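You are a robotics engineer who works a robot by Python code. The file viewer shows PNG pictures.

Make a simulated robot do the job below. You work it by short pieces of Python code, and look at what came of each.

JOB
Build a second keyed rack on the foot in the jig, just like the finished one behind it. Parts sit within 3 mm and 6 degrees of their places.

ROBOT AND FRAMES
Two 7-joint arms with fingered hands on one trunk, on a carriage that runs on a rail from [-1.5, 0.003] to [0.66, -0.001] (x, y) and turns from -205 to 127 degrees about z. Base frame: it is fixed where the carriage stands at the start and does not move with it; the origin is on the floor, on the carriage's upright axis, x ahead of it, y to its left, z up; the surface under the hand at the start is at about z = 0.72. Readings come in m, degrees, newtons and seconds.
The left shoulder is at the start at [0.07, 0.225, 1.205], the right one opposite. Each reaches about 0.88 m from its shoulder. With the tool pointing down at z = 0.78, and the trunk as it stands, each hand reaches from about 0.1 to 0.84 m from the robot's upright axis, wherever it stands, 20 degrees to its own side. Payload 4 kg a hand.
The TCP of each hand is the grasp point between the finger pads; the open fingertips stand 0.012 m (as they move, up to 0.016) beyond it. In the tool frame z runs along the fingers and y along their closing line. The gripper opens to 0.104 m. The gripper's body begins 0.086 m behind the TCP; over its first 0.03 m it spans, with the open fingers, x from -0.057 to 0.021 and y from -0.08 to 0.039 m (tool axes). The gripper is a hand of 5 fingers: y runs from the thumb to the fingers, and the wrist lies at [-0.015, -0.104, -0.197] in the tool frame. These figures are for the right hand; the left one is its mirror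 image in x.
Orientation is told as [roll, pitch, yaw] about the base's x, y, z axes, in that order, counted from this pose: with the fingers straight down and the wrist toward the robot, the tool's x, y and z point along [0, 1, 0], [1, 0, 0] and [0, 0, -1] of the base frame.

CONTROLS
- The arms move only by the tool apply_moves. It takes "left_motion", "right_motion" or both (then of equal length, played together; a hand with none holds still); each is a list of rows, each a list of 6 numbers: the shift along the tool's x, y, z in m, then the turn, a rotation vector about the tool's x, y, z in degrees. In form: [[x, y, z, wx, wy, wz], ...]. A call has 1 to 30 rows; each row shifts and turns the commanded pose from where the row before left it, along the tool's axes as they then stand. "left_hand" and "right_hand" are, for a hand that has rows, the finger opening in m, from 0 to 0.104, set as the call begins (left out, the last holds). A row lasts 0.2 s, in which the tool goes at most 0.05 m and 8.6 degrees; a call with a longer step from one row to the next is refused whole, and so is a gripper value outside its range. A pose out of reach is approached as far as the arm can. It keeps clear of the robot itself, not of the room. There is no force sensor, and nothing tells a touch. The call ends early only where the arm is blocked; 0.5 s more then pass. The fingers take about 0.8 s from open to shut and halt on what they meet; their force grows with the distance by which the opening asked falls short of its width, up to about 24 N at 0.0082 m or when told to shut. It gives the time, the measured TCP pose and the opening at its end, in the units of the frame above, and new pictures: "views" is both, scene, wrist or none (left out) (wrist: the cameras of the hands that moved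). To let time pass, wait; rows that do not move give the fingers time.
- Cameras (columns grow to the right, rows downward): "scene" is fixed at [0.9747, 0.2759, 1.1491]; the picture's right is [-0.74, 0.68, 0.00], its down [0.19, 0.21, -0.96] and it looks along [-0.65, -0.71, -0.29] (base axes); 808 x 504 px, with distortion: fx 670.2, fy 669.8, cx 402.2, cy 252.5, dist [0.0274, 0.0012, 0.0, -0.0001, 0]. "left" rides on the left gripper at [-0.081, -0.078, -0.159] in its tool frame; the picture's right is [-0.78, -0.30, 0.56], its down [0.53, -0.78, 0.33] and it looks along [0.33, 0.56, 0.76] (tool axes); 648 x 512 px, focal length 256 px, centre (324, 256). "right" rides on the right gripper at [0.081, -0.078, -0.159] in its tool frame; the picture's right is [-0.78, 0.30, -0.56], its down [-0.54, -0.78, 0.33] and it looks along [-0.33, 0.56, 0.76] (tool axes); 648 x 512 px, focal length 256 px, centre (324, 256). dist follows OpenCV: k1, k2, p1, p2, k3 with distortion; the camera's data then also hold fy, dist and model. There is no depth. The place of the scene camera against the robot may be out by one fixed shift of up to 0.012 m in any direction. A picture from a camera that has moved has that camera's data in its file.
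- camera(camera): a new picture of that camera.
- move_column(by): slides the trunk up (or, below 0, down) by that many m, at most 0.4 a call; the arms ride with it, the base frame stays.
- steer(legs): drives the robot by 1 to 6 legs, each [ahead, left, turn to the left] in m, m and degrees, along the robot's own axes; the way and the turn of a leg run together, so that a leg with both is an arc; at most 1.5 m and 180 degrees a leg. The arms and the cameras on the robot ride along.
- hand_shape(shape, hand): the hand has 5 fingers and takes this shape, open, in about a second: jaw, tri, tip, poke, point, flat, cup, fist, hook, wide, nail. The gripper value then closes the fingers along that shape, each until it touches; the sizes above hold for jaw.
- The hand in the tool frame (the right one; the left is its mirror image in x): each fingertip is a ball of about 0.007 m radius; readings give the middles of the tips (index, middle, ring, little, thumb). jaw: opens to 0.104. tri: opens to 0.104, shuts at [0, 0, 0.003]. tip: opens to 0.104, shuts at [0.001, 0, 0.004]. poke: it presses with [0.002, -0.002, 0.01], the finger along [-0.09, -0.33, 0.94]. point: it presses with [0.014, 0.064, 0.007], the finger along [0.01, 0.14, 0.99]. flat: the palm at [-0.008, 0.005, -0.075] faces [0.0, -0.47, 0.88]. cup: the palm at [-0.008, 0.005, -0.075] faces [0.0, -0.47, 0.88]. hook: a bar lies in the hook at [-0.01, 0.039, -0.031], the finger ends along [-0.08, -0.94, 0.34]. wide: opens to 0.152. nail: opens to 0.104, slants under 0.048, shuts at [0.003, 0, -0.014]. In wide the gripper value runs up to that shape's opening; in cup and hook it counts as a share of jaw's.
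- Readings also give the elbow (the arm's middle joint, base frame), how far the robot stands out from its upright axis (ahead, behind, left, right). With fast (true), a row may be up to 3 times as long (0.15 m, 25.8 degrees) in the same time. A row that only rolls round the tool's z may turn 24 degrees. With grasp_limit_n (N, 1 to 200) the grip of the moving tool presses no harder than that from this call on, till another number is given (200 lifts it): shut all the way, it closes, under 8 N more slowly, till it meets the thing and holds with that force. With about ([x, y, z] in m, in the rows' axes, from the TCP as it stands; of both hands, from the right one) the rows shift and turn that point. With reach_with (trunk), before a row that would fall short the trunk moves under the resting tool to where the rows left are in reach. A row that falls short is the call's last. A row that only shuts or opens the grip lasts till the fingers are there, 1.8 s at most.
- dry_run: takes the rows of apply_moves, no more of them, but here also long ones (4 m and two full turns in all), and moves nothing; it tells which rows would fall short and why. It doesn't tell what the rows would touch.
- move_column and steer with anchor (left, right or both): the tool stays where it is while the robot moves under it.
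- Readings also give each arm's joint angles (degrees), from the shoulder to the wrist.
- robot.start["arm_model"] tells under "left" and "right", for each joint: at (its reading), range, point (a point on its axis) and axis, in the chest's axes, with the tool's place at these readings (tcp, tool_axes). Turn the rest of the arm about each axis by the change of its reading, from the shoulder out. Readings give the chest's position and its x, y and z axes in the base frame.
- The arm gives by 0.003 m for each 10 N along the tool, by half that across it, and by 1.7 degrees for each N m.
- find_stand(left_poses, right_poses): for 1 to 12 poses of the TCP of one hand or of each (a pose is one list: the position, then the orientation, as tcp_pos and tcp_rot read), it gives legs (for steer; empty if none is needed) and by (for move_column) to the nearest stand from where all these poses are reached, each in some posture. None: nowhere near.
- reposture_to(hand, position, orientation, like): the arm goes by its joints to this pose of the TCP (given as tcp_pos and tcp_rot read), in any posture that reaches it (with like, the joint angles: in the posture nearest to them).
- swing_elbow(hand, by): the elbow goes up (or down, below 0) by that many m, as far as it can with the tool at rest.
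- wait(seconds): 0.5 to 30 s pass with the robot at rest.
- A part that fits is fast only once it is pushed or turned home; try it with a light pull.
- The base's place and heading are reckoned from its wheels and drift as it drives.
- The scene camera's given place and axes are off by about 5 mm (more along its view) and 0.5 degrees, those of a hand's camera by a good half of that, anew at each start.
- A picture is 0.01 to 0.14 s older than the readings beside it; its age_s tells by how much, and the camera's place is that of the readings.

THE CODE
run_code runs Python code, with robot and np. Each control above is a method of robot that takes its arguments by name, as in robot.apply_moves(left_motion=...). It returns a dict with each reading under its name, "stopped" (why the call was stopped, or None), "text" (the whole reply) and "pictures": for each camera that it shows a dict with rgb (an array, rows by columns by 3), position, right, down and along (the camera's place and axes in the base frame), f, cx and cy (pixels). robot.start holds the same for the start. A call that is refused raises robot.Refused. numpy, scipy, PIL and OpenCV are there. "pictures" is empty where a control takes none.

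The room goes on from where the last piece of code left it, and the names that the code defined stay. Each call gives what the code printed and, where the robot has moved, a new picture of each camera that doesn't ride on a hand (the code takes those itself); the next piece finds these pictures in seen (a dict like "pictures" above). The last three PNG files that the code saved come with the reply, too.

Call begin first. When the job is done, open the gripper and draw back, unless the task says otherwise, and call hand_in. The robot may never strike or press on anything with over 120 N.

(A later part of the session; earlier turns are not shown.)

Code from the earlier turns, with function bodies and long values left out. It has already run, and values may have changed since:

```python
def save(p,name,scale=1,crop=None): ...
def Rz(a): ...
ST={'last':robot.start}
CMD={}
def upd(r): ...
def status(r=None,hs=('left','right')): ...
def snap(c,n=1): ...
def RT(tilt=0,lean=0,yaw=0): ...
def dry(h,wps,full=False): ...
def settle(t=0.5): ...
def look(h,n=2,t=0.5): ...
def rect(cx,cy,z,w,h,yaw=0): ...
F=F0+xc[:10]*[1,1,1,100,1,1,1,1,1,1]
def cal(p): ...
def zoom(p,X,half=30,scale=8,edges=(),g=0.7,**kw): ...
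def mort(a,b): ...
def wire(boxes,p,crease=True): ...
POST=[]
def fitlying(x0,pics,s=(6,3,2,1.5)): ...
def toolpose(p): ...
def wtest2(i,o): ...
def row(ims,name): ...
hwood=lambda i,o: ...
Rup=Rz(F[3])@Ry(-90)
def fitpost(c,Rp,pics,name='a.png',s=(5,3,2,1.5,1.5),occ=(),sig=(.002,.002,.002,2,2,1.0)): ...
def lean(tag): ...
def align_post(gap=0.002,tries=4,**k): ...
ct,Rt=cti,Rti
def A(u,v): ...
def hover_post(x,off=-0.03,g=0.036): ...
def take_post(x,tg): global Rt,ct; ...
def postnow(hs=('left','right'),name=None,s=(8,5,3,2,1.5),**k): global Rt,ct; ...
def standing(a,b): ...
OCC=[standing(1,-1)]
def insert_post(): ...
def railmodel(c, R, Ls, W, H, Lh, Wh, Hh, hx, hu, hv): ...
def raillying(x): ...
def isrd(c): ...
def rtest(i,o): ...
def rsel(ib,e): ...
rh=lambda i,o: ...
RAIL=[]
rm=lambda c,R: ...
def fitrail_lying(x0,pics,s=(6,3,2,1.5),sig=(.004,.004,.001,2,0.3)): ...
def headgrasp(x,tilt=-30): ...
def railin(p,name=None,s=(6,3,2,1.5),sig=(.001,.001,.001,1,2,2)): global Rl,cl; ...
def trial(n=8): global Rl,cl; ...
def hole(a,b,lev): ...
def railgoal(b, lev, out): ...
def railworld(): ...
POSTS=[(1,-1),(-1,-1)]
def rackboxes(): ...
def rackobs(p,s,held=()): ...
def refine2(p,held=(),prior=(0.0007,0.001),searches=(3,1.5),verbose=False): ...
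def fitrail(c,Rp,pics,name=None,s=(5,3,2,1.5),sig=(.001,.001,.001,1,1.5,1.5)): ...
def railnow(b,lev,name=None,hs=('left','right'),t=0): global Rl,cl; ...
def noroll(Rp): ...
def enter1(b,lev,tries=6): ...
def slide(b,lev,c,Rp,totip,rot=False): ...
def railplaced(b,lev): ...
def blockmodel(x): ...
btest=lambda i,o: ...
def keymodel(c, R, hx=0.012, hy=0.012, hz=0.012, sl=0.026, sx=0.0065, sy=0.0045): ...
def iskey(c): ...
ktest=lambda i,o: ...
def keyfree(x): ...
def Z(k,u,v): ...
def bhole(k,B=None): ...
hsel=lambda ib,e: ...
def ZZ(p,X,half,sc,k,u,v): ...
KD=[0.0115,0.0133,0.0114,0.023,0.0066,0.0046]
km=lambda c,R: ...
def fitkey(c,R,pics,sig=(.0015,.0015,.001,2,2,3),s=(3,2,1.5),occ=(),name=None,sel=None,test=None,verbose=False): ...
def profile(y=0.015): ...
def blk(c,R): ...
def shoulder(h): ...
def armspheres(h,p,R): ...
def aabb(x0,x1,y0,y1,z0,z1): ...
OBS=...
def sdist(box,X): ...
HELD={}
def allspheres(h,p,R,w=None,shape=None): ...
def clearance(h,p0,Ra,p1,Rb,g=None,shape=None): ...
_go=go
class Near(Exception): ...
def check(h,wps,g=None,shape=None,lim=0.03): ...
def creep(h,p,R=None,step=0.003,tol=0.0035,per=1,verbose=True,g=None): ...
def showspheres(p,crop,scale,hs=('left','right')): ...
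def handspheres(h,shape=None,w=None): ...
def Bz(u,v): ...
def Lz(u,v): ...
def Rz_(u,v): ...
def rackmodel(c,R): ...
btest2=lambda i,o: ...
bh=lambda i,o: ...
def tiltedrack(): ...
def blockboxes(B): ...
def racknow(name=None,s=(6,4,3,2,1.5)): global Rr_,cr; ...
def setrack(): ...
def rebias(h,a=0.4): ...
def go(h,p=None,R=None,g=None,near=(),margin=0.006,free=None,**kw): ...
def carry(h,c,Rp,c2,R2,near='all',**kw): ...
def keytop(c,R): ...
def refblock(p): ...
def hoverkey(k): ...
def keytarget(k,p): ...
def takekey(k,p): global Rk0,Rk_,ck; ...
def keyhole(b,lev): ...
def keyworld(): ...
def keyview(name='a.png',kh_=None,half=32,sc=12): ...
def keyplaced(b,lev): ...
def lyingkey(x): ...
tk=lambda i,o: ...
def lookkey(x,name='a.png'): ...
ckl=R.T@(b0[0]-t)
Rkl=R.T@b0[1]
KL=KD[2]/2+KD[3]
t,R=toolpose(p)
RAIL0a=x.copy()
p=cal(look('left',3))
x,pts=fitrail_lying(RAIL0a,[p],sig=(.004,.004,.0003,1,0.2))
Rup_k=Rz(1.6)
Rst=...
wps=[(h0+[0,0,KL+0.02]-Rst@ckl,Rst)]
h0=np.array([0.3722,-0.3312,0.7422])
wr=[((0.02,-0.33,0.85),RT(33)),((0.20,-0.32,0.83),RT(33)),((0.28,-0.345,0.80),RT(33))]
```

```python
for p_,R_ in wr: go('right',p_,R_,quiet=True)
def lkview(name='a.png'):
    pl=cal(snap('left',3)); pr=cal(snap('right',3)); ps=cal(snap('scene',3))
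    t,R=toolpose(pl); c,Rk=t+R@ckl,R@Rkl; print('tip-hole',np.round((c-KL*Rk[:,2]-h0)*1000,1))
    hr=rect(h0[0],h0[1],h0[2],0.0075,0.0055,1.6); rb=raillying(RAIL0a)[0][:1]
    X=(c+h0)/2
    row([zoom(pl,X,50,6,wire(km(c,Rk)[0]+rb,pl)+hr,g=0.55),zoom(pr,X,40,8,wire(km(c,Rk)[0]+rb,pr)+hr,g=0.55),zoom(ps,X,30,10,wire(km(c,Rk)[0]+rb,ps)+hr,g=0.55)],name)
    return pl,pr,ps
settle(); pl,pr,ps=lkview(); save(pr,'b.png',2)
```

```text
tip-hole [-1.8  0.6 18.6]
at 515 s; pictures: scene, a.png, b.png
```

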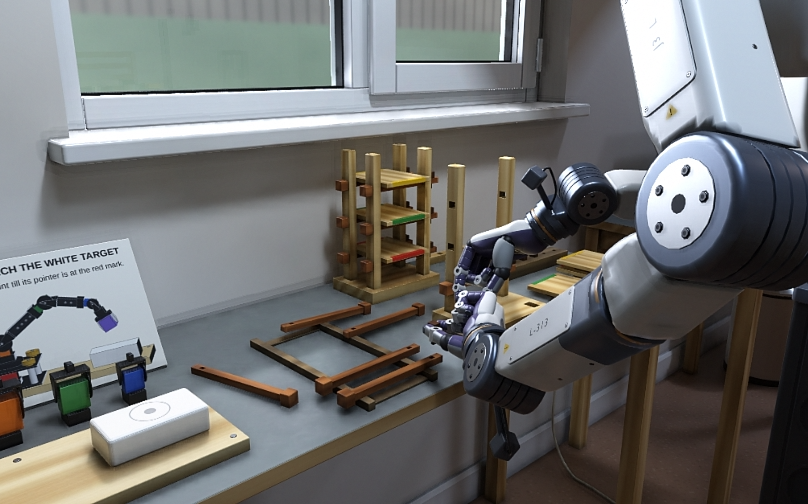

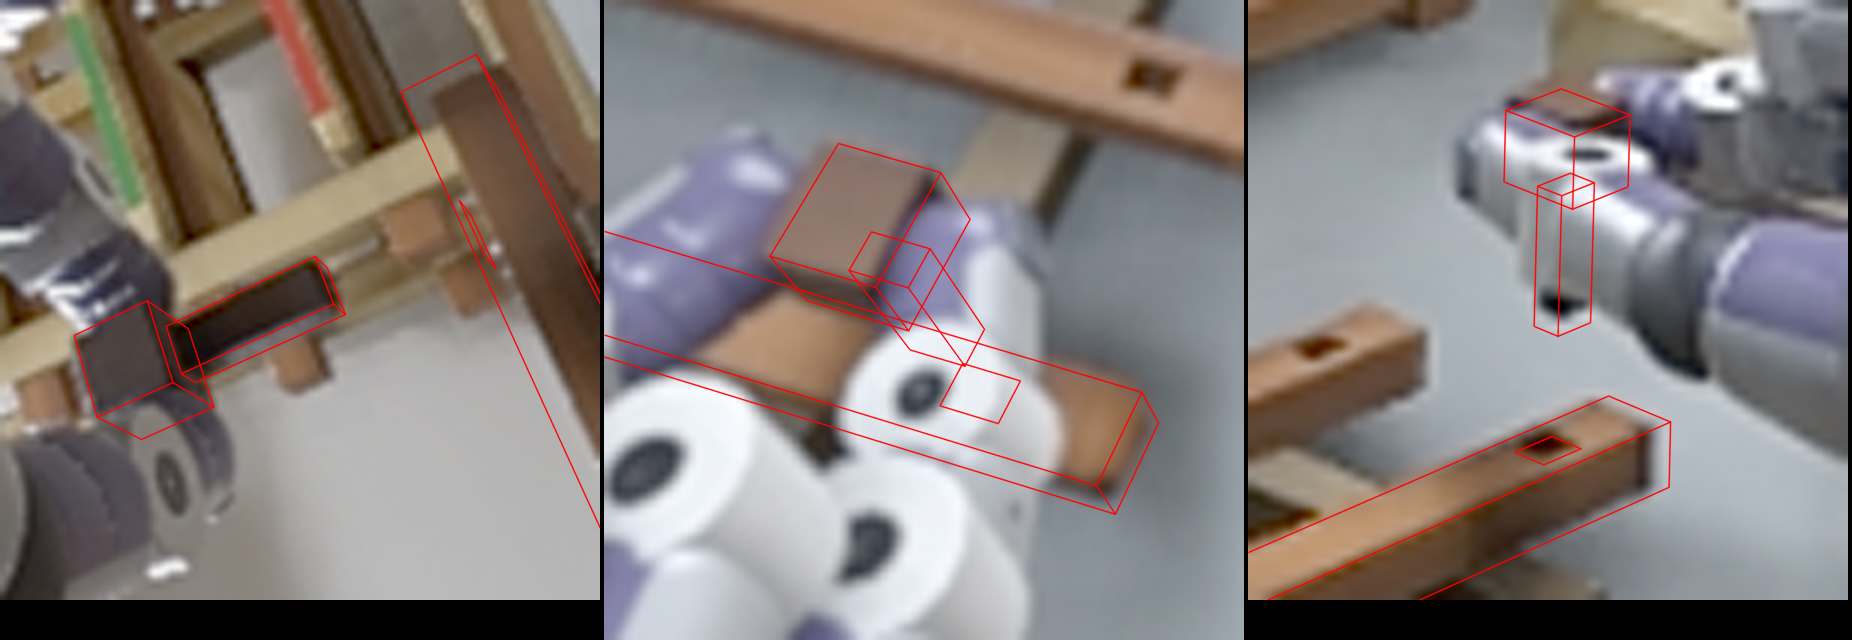

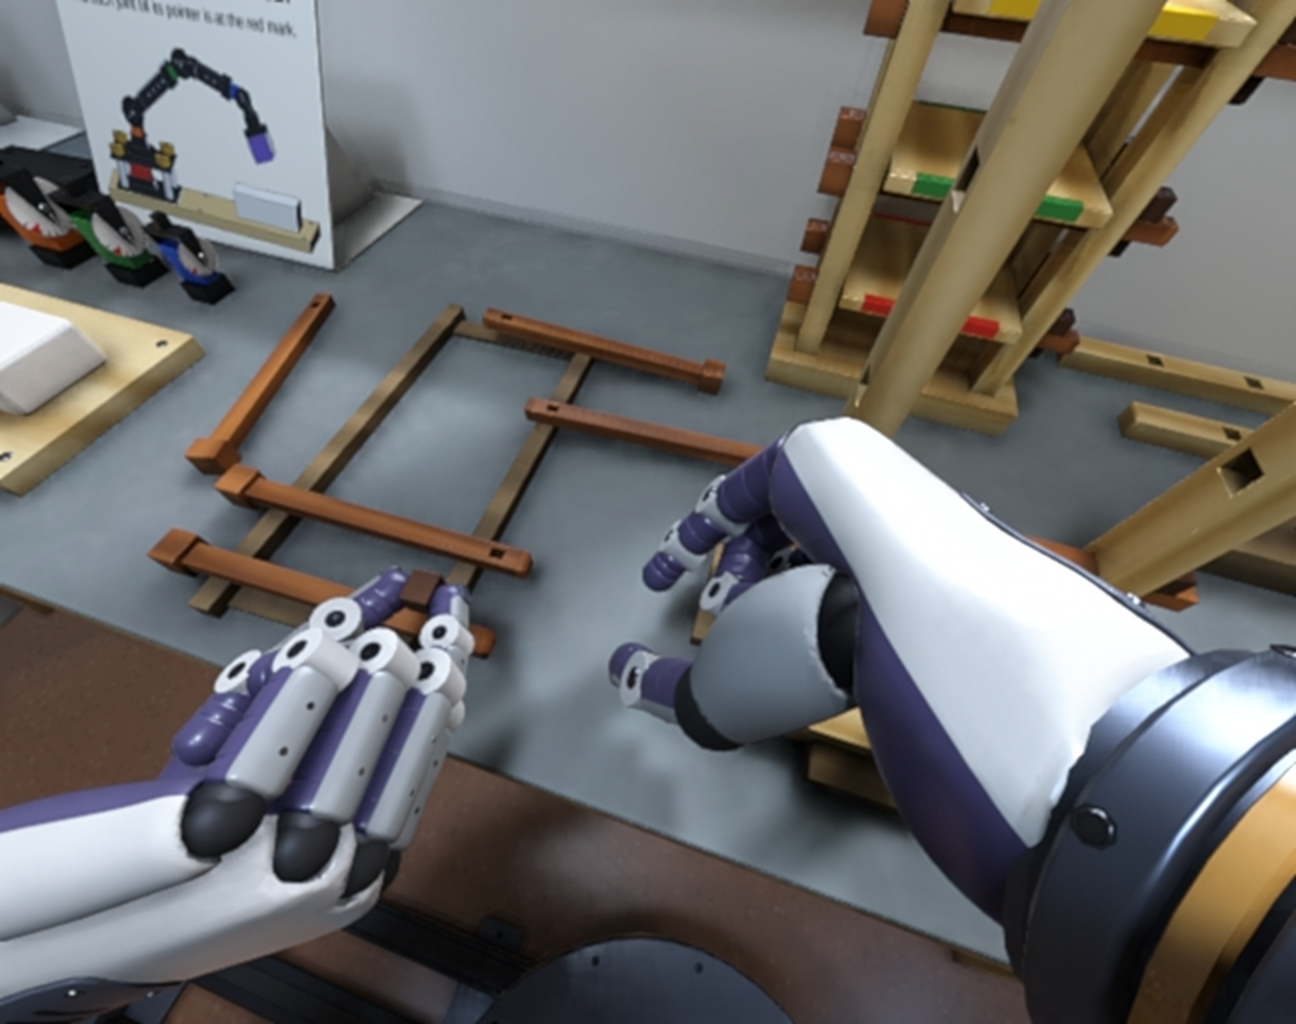

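```python
_go('left',CMD['left'][0]+[0.0012,-0.0006,-0.017],step=0.005)
settle(0.5); pl,pr,ps=lkview()
```

```text
left at [ 0.3703 -0.3263  0.7719] [82.6, -2.3, -178.1] err mm [-1.4 -0.4 -0.1] deg [-0.3 -0.1  0.1] w 0.0072
tip-hole [-0.1 -0.5  2.7]
at 517 s; pictures: scene, a.png
```

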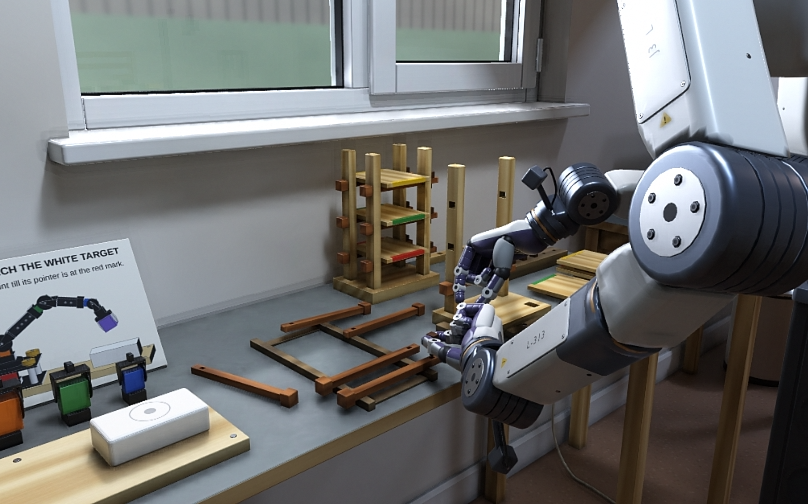

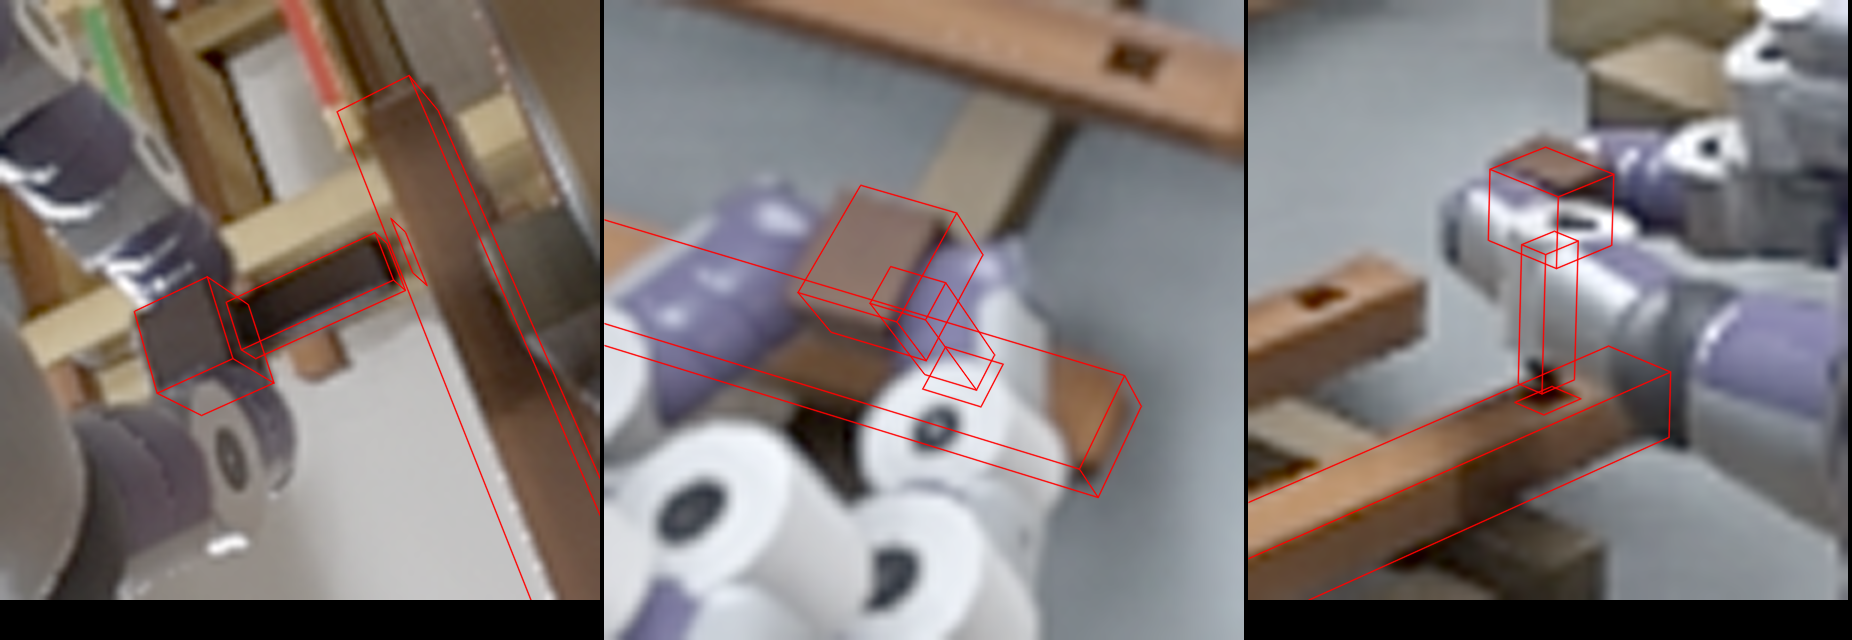

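```python
creep('left',CMD['left'][0]+[-0.0003,0,-0.007],step=0.0025)
pl,pr,ps=lkview('b.png')
creep('left',CMD['left'][0]+[0,0,-0.004],step=0.002)
pl,pr,ps=lkview()
```

```text
creep ok cmd [ 0.3714 -0.3259  0.765 ] meas [ 0.3709 -0.3249  0.7652] [82.5, -2.3, -178.1] lag mm [0.2 0.3 0.1]
tip-hole [ 0.1  0.1 -4.7]
creep ok cmd [ 0.3714 -0.3259  0.761 ] meas [ 0.3712 -0.3276  0.7609] [82.5, -2.3, -178.1] lag mm [ 1.  -0.1]
tip-hole [ 1.3 -1.1 -8.9]
at 519 s; pictures: scene, b.png, a.png
```

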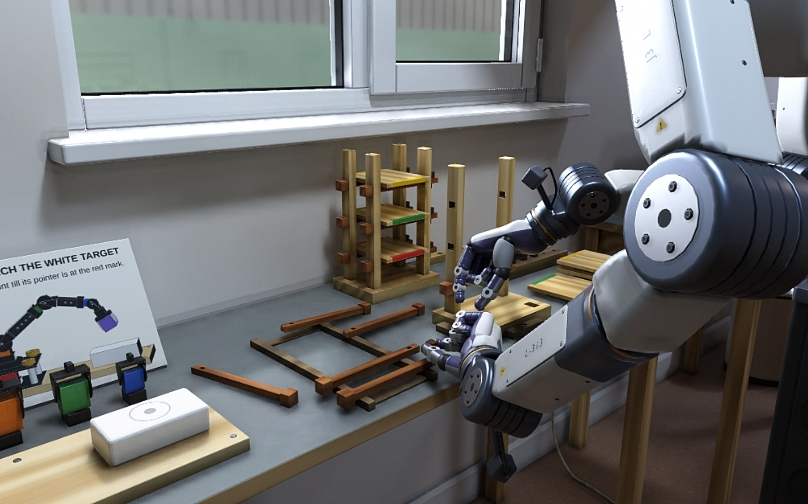

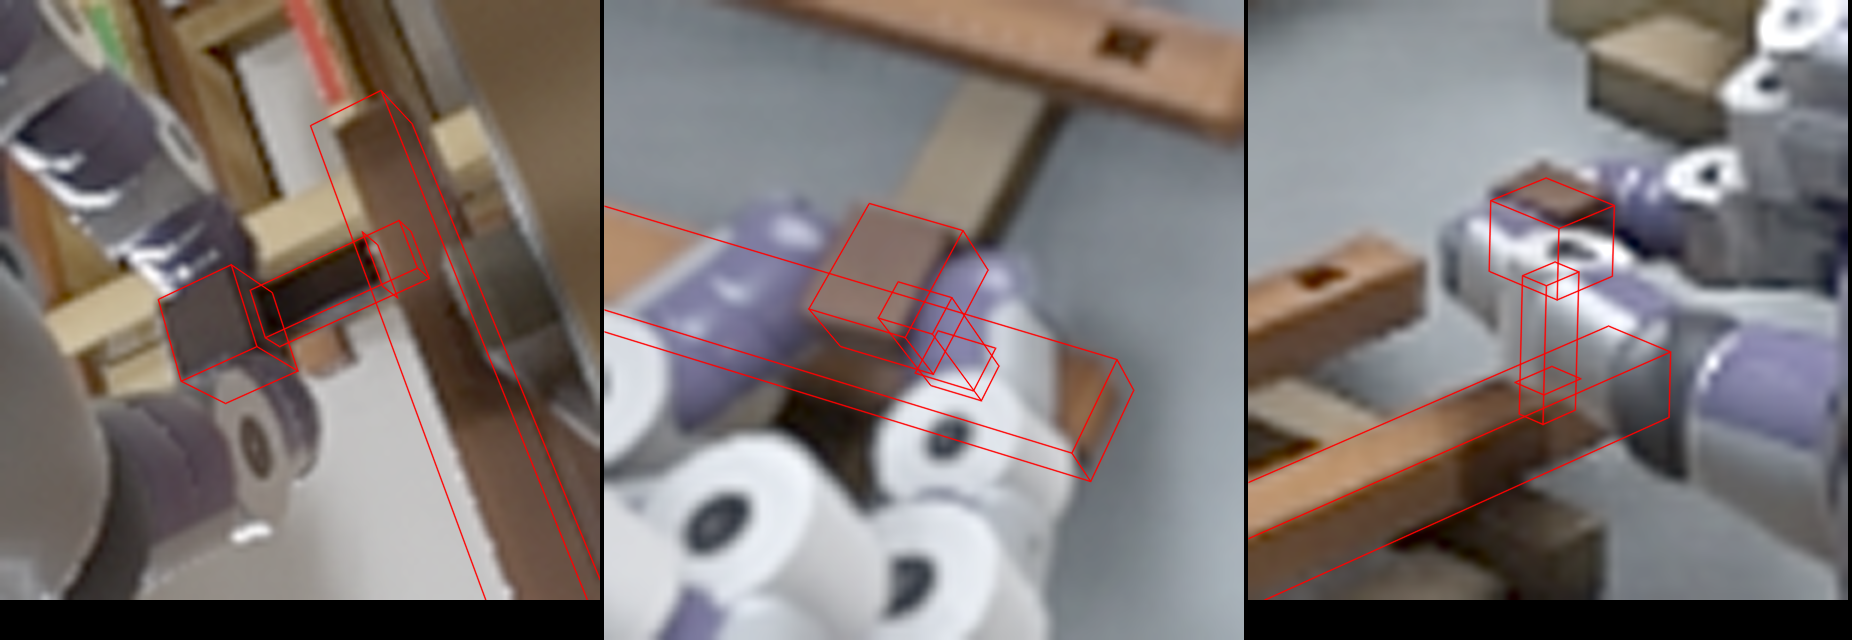

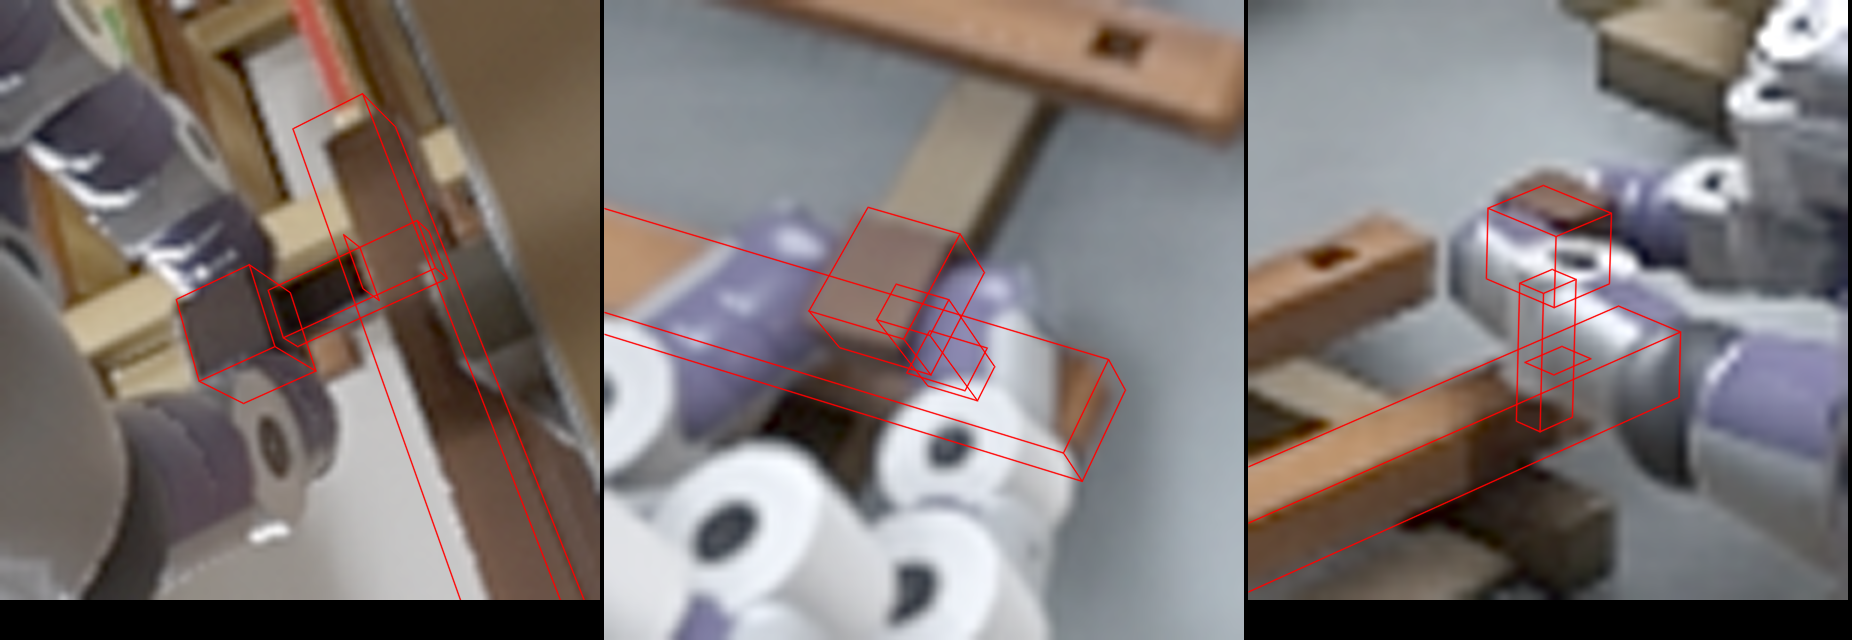

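```python
creep('left',CMD['left'][0]+[0,0,-0.002],step=0.002)
_go('left',g=0.022,hold=5)
_go('left',CMD['left'][0]+[0,0.004,0.02],step=0.007)
_go('left',CMD['left'][0]+[0.01,0.02,0.03],step=0.015)
kc=h0+[0,0,KD[2]/2]
pics=[cal(snap(c_,3)) for c_ in ('left','right','scene')]
row([zoom(q,kc,30,10,wire(km(kc,Rz(1.6))[0],q),g=0.55) for q in pics],'a.png')
```

```text
creep ok cmd [ 0.3714 -0.3259  0.759 ] meas [ 0.3713 -0.3264  0.7607] [82.5, -2.3, -178.1] lag mm [1.7]
left at [ 0.3714 -0.3264  0.7607] [82.5, -2.3, -178.1] err mm [-0.  -0.5  1.7] deg [-0.2 -0.1  0.1] w 0.0191
left at [ 0.3714 -0.3211  0.7797] [82.3, -2.3, -177.8] err mm [-0.   0.8  0.7] deg [-0.  -0.1  0.4] w 0.0191
left at [ 0.382  -0.3037  0.8111] [82.3, -2.3, -178.0] err mm [ 0.6 -1.8  2.1] deg [-0.  -0.1  0.2] w 0.0191
at 524 s; pictures: scene, a.png
```

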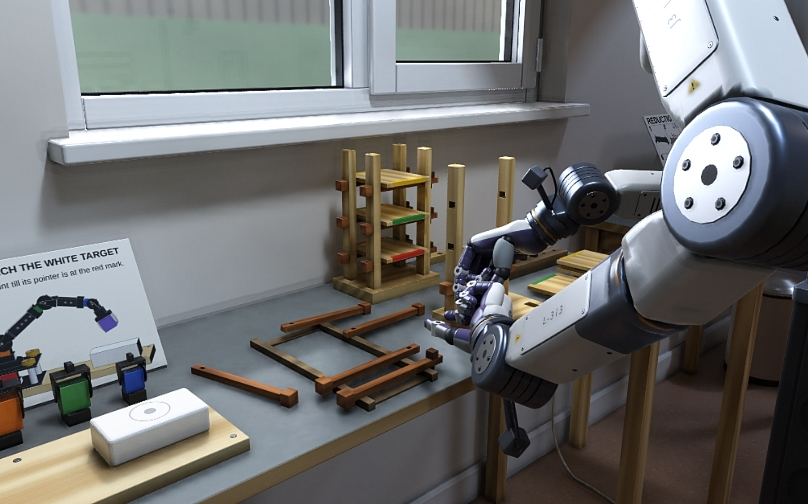

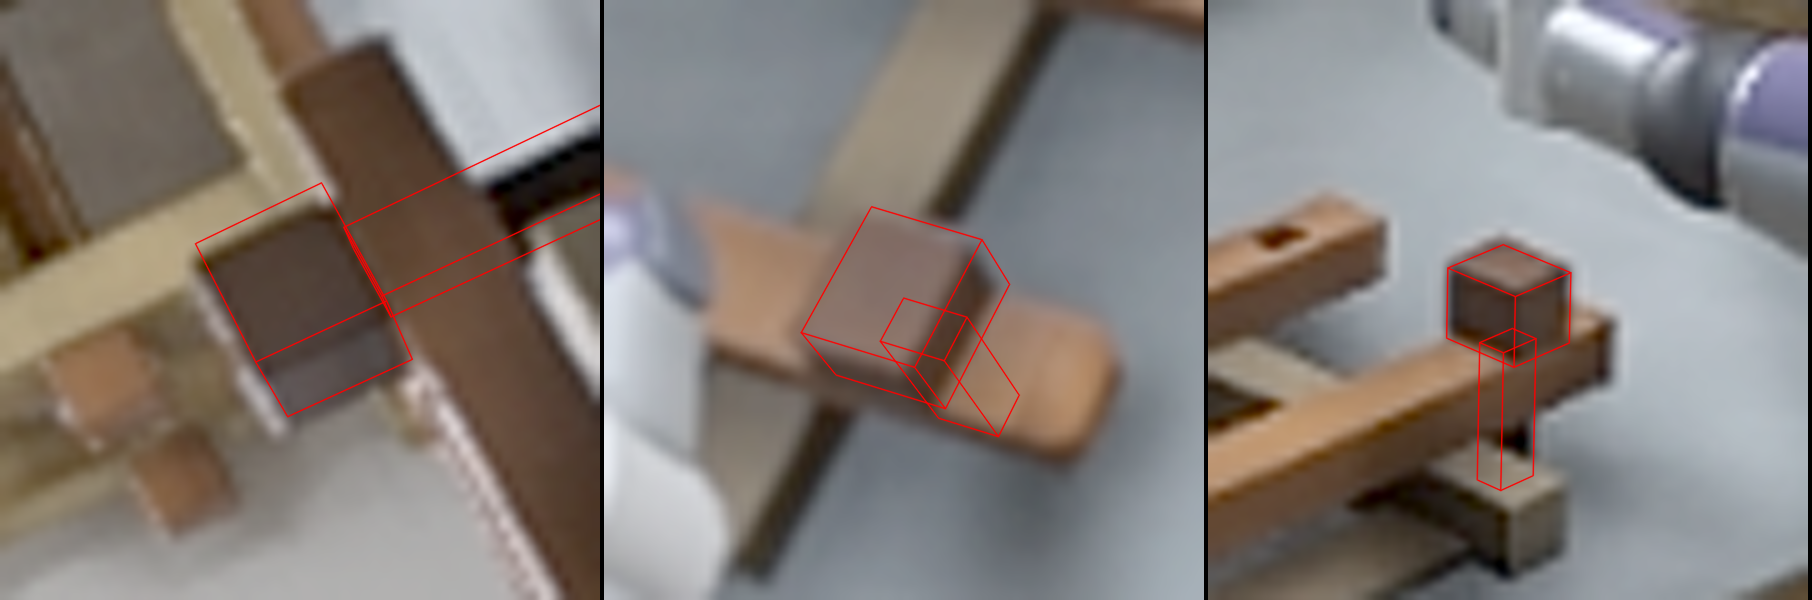

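```python
go('left',(0.46,-0.32,0.84),RT(40,0,-70),quiet=True); go('left',(0.52,-0.36,0.85),RT(0,0,-20),quiet=True); go('left',(0.52,-0.38,0.85),RT(-20),quiet=True)
KEY6=h0+[0.0007,0,KD[2]/2]
OBS['key6']=km(KEY6,Rz(1.6))[0]
P0=list(POSTS); POSTS[:]=[(1,-1),(-1,-1),(1,1),(-1,1)]; setrack()
sv=CMD['right']; CMD['right']=(np.array([0.0,-0.27,0.83]),RT(33))
check('right',[((0.34,-0.27,0.83),RT(33)),(KEY6+[-0.02,0,0.04],RT(33,0,1.6)),(KEY6+[-0.003,0,0.004],RT(33,0,1.6))],g=0.026,lim=0.06)
CMD['right']=sv; POSTS[:]=P0; setrack()
dry('right',[((0.0,-0.27,0.83),RT(33)),((0.34,-0.27,0.83),RT(33)),(KEY6+[-0.02,0,0.04],RT(33,0,1.6)),(KEY6+[-0.003,0,0.004],RT(33,0,1.6))])
print(POST, OCC, POSTS)
```

```text
[ 0.34 -0.27  0.83] {'rack': (np.float64(37.9), 0.3, 3)}
[ 0.353 -0.331  0.788] {'table': (np.float64(57.7), 1.0, 0), 'rack': (np.float64(23.9), 1.0, 35), 'rails': (np.float64(36.1), 1.0, 0), 'tray': (np.float64(52.0), 1.0, 0), 'key6': (np.float64(28.8), 1.0, 0)}
[ 0.37  -0.331  0.752] {'table': (np.float64(21.7), 1.0, 0), 'rack': (np.float64(23.9), 0.0, 35), 'rails': (np.float64(7.5), 1.0, 0), 'tray': (np.float64(12.4), 1.0, 0), 'key6': (np.float64(6.0), 1.0, 0)}
every row is in reach
[array([-0.1088, -0.5179,  0.735 , -1.763 ,  0.2598,  0.0222,  0.0165,  0.0683,  0.0104,  0.0124]), array([-0.1261, -0.5697,  0.735 , -0.2847,  0.26  ,  0.0223,  0.0157,  0.0683,  0.0104,  0.0124]), array([-0.1218, -0.6261,  0.7349, -1.8401,  0.2596,  0.0224,  0.0157,  0.0684,  0.0104,  0.0122]), array([-0.0882, -0.6976,  0.7346, -1.6602,  0.2603,  0.0227,  0.016 ,  0.0684,  0.0104,  0.0121])] [(array([ 0.2213, -0.4335,  0.8545]), array([[ 0.    ,  0.0033, -1.    ],
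       [-0.    ,  1.    ,  0.0033],
       [ 1.    ,  0.    ,  0.    ]]), array([0.13 , 0.011, 0.008])), (array([ 0.0975, -0.4331,  0.8545]), array([[ 0.    ,  0.0033, -1.    ],
       [-0.    ,  1.    ,  0.0033],
       [ 1.    ,  0.    ,  0.    ]]), array([0.13 , 0.011, 0.008]))] [(1, -1), (-1, -1)]
at 529 s; pictures: scene
```

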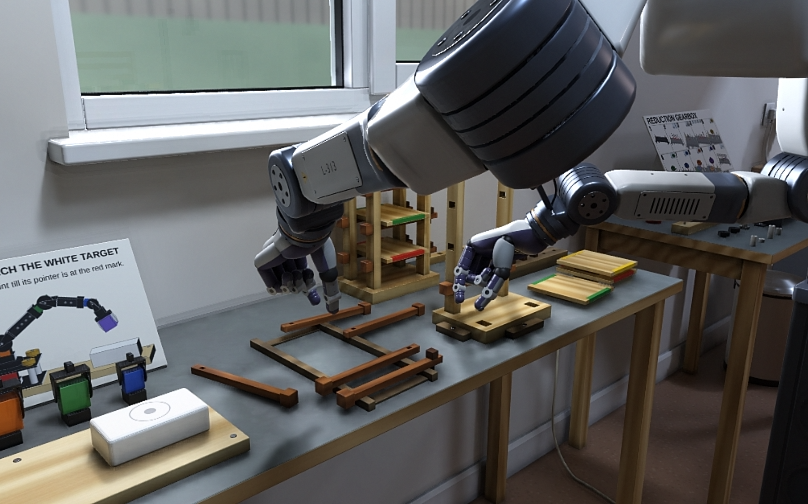

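```python
go('right',(0.20,-0.32,0.83),RT(33),quiet=True); go('right',(0.0,-0.33,0.85),RT(20),quiet=True); go('right',(-0.12,-0.42,0.85),RT(0),quiet=True)
upd(robot.hand_shape(shape='tri',hand='right'))
go('left',(0.33,-0.42,0.82),RT(-40),quiet=True)
x,tg,good=hover_post(POST[2]); print(x,tg,good)
check('right',[(tg,CMD['right'][1])]); dry('right',[(tg,CMD['right'][1])]); status()
```

```text
fit [-0.122  -0.6257  0.7351 -1.838   0.2595  0.0218  0.0158  0.068   0.0106  0.0126] 
  sd [0.0001 0.0001 0.0003 0.0469 0.     0.     0.     0.     0.     0.    ] n [237] med 0.2
fit [-0.1207 -0.6257  0.7367 -1.7213  0.2595  0.0218  0.0158  0.068   0.0106  0.0126] 
  sd [0.0001 0.0001 0.0002 0.0384 0.     0.     0.     0.     0.     0.    ] n [283] med 0.21
[-0.1207 -0.6257  0.7367 -1.7213  0.2595  0.0218  0.0158  0.068   0.0106  0.0126] [-0.1507 -0.6248  0.7315] True
[-0.151 -0.625  0.732] {'table': (np.float64(0.5), 1.0, 0), 'block': (np.float64(26.4), 1.0, 21), 'posts': (np.float64(5.1), 1.0, 0)}
every row is in reach
left [0.3295, -0.421, 0.8194] [-40.0, -0.1, -90.2] w 0.0191 J [-14.9, 34.2, -14.1, 105.6, 56.4, -33.9, 17.9] el [0.5725, -0.0215, 1.0242]
right [-0.1524, -0.6247, 0.7581] [-0.2, -0.3, -91.8] w 0.0345 J [30.2, 32.8, -44.3, 63.9, 27.8, -38.9, 29.3] el [-0.2366, -0.227, 1.0568]
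t 540.2 base [0.166, -0.0007, -90.4] chest [0.1614, 0.0001, 1.3063] stopped None
at 540 s; pictures: scene, a.png
```

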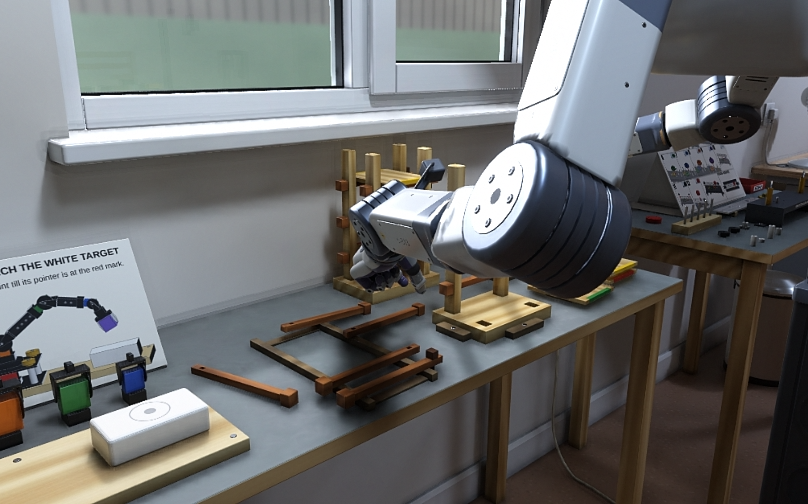

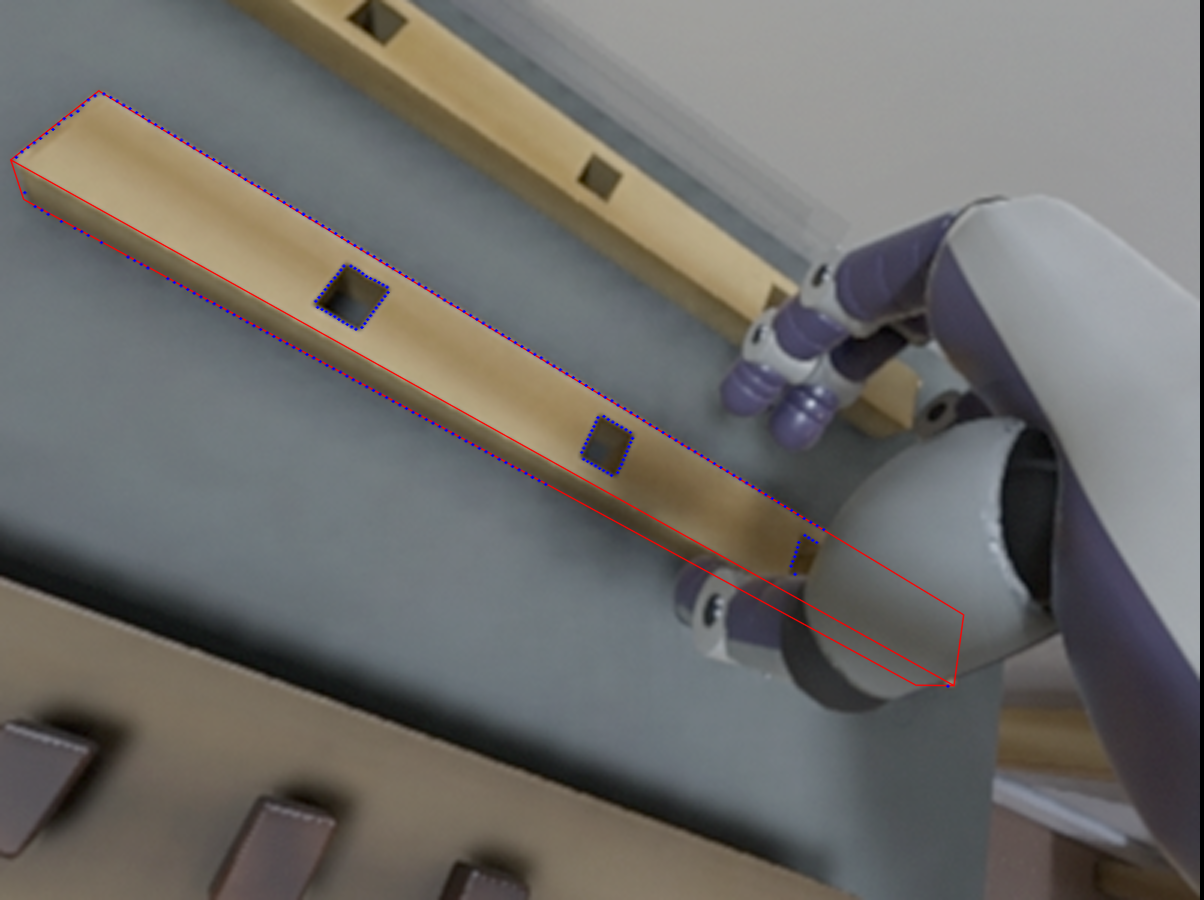

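```python
def take_post(x,tg):
    global ct,Rt
    if not creep('right',tg,step=0.004): return False
    r=_go('right',g=0.0,hold=5,grasp_limit_n=10); print(r['right_fingertips'])
    p=cal(look('right')); x2,pts=fitlying(x,[p])
    t,R=toolpose(p); ct=R.T@(np.array([x2[0],x2[1],x2[2]-0.008])-t); Rt=R.T@Rz(x2[3]); print('in hand',ct)
    _go('right',tg+[0,0,0.04],step=0.008)
    HELD['right']=np.array([list(ct+Rt[:,0]*s)+[0.0135] for s in np.linspace(-0.122,0.122,17)])
    return 0.012<ST['last']['right_grip_width']<0.025
OBS['posts']=OBS['posts'][1:]
ok=take_post(x,tg); print(ok)
m=mort(1,1); print(m)
Rv=RT(90,0,F[3])
wps=[((-0.15,-0.58,0.83),RT(0)),((-0.13,-0.46,0.885),RT(0)),((-0.08,-0.40,0.885),Rv),((0.0,-0.345,0.885),Rv),((m[0]-0.004,-0.345,0.885),Rv),((m[0]-0.004,m[1],0.858),Rv)]
check('right',wps,lim=0.04); dry('right',wps)
```

```text
creep ok cmd [-0.1507 -0.6248  0.7315] meas [-0.1507 -0.625   0.7333] [-0.2, -0.3, -91.8] lag mm [-0.6 -0.3  0.4 -0.1 -0.6  0.2  1.8]
right at [-0.1503 -0.6245  0.7332] [-0.1, -0.2, -91.8] err mm [0.4 0.3 1.7] deg [-0.1  0.1 -0. ] w 0.0164
[[0.0092, 0.0148, 0.0037], [-0.0092, 0.015, 0.0042], [-0.0249, -0.0063, -0.0644], [-0.0358, -0.0055, -0.0699], [0.0001, -0.0161, 0.0031]]
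fit [-0.1209 -0.6251  0.7369 -2.5194  0.2595  0.0218  0.0158  0.068   0.0106  0.0126] 
  sd [0.0001 0.0001 0.0001 0.0431 0.     0.     0.     0.     0.     0.    ] n [283] med 0.21
in hand [ 0.0299 -0.0004  0.0045]
right at [-0.1513 -0.6244  0.7716] [-0.2, -0.3, -91.8] err mm [-0.6  0.4  0.1] deg [-0.2  0.2 -0. ] w 0.0157
True
[ 0.2215 -0.3657  0.7425]
[-0.15 -0.58  0.83] {'table': (np.float64(33.8), 0.0, 46)}
[-0.13  -0.46   0.885] {}
[-0.08  -0.4    0.885] {'shelves': (np.float64(22.3), 0.98, 46)}
[ 0.    -0.345  0.885] {'shelves': (np.float64(22.4), 0.0, 46)}
[ 0.217 -0.345  0.885] {'rack': (np.float64(33.1), 0.58, 3), 'shelves': (np.float64(22.4), 0.0, 46)}
[ 0.217 -0.366  0.858] {'table': (np.float64(32.9), 1.0, 46), 'rack': (np.float64(9.9), 1.0, 46), 'rail': (np.float64(29.3), 1.0, 34)}
every row is in reach
at 549 s; pictures: scene
```

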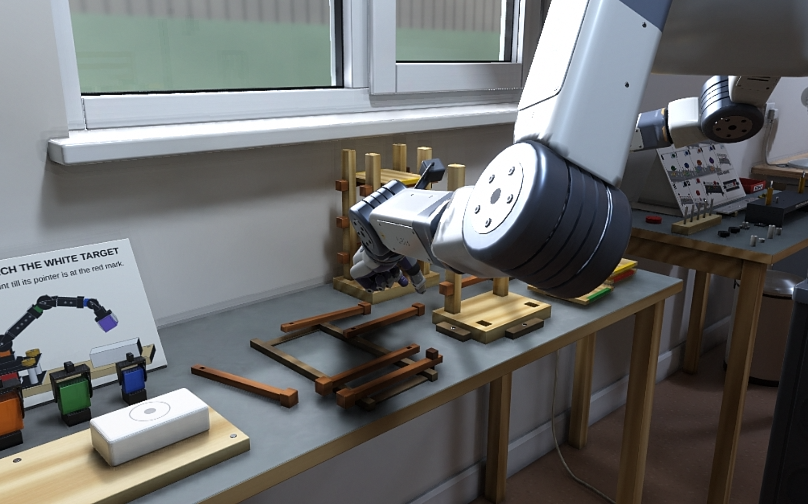

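```python
for p_,R_ in wps: go('right',p_,R_,quiet=True,step=0.03,astep=6)
status(hs=('right',))
c,Rp,pics=postnow(occ=OCC,name='a.png')
```

```text
right [0.2178, -0.3656, 0.8589] [89.9, -0.3, -90.2] w 0.0156 J [-15.3, 7.9, -24.6, 86.3, 124.5, -34.4, -39.2] el [-0.1021, 0.0055, 0.9756]
t 559.1 base [0.166, -0.0007, -90.4] chest [0.1621, -0.0006, 1.3049] stopped None
fit [ 0.0004  0.001   0.0001  0.0744  1.6448 -0.9469] 
  sd [0.0001 0.     0.0001 0.0256 0.0447 0.2334] n [253, 328, 54] med 0.35
  post end off mm [-2.5  2.3 16.2] rot [ 0.59  1.49 -1.08]
at 560 s; pictures: scene, a.png
```

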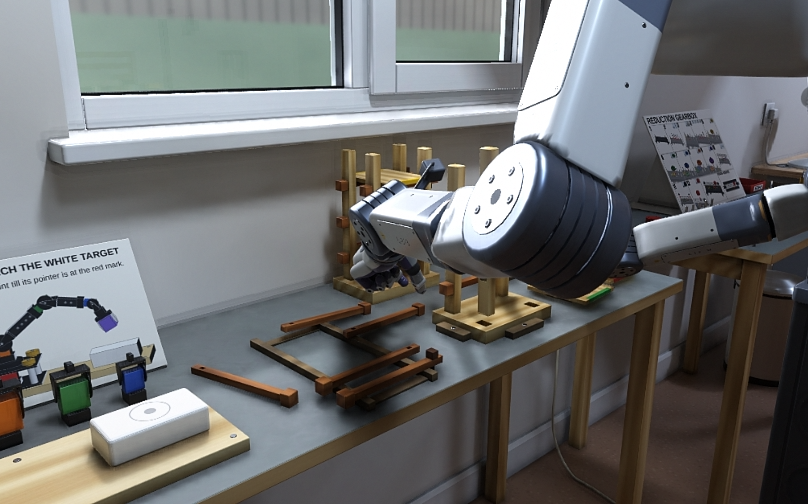

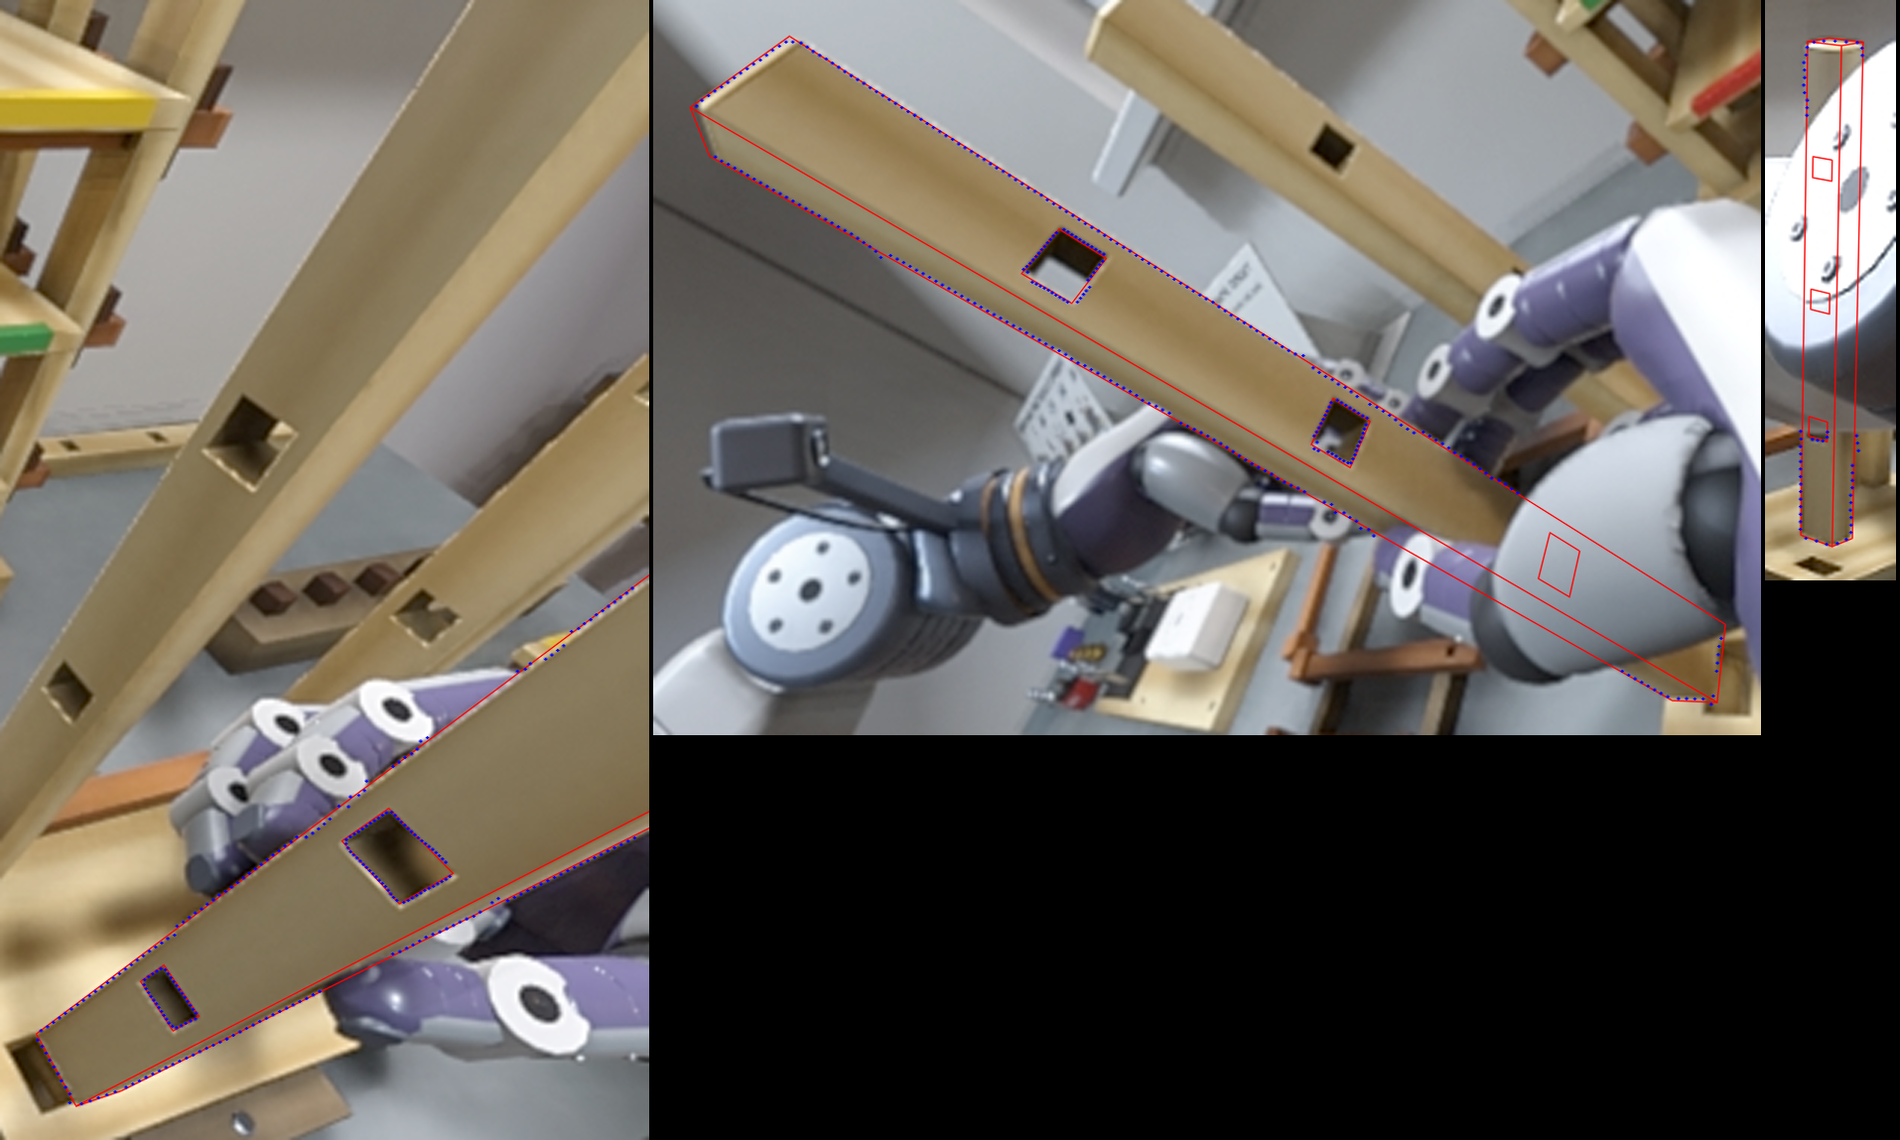

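```python
def postnow(hs=('left','right'),name=None,s=(8,5,3,2,1.5),**k):
    global ct,Rt
    settle(0.5); p,R=CMD['right']; hb=[(p+R@ct,R@Rt,np.array([0.133,0.014,0.012]))]
    pics=[refine2(snap(h,2),hb) for h in tuple(hs)+('scene',)]; t,R=toolpose(pics[list(hs).index('right')])
    c,Rp=fitpost(t+R@ct,R@Rt,pics,name=name,s=s,**k)
    ct,Rt=R.T@(c-t),R.T@Rp
    return c,Rp,pics
carry('right',c,Rp,m+[0,0,0.13+0.005],Rup,step=0.005,quiet=True)
ok=insert_post(); print(ok)
```

```text
fit [ 0.      0.0004 -0.0002 -0.7245 -0.1003 -0.5468] 
  sd [0.0001 0.     0.0001 0.0248 0.0466 0.2363] n [243, 325, 59] med 0.35
  post end off mm [ 0.1 -1.3  3.9] rot [-0.75 -0.1  -0.39]
fit [ 0.     -0.0001  0.     -0.0085  0.0636 -0.0501] 
  sd [0.0001 0.     0.0001 0.024  0.0474 0.2365] n [242, 322, 59] med 0.33
  post end off mm [-0.5  0.3  1.6] rot [-0.03  0.05  0.14]
creep ok cmd [ 0.2177 -0.367   0.8357] meas [ 0.2178 -0.3679  0.8357] [91.4, -0.1, -88.6] lag mm [-2.2 -1.5 -0.9  0. ]
fit [ 0.      0.     -0.     -0.0961  0.1993  0.372 ] 
  sd [0.0001 0.     0.     0.0257 0.0502 0.2546] n [245, 303, 52] med 0.35
  post end off mm [-0.8  0.1 -7.2] rot [-0.13  0.24  0.5 ]
creep ok cmd [ 0.2177 -0.367   0.8199] meas [ 0.2167 -0.3669  0.8217] [91.7, -0.1, -88.6] lag mm [-0.7 -0.3 -0.4 -1.2 -0.9  0.3  1.7  1.8]
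fit [ 0.0001 -0.0001  0.0024  0.057   0.1602  0.4416] 
  sd [0.0001 0.     0.     0.0267 0.0477 0.2233] n [290, 295, 46] med 0.34
  post end off mm [ -0.5   0.  -17.9] rot [-0.06  0.23  0.93]
True
at 570 s; pictures: scene, b.png, a.png
```

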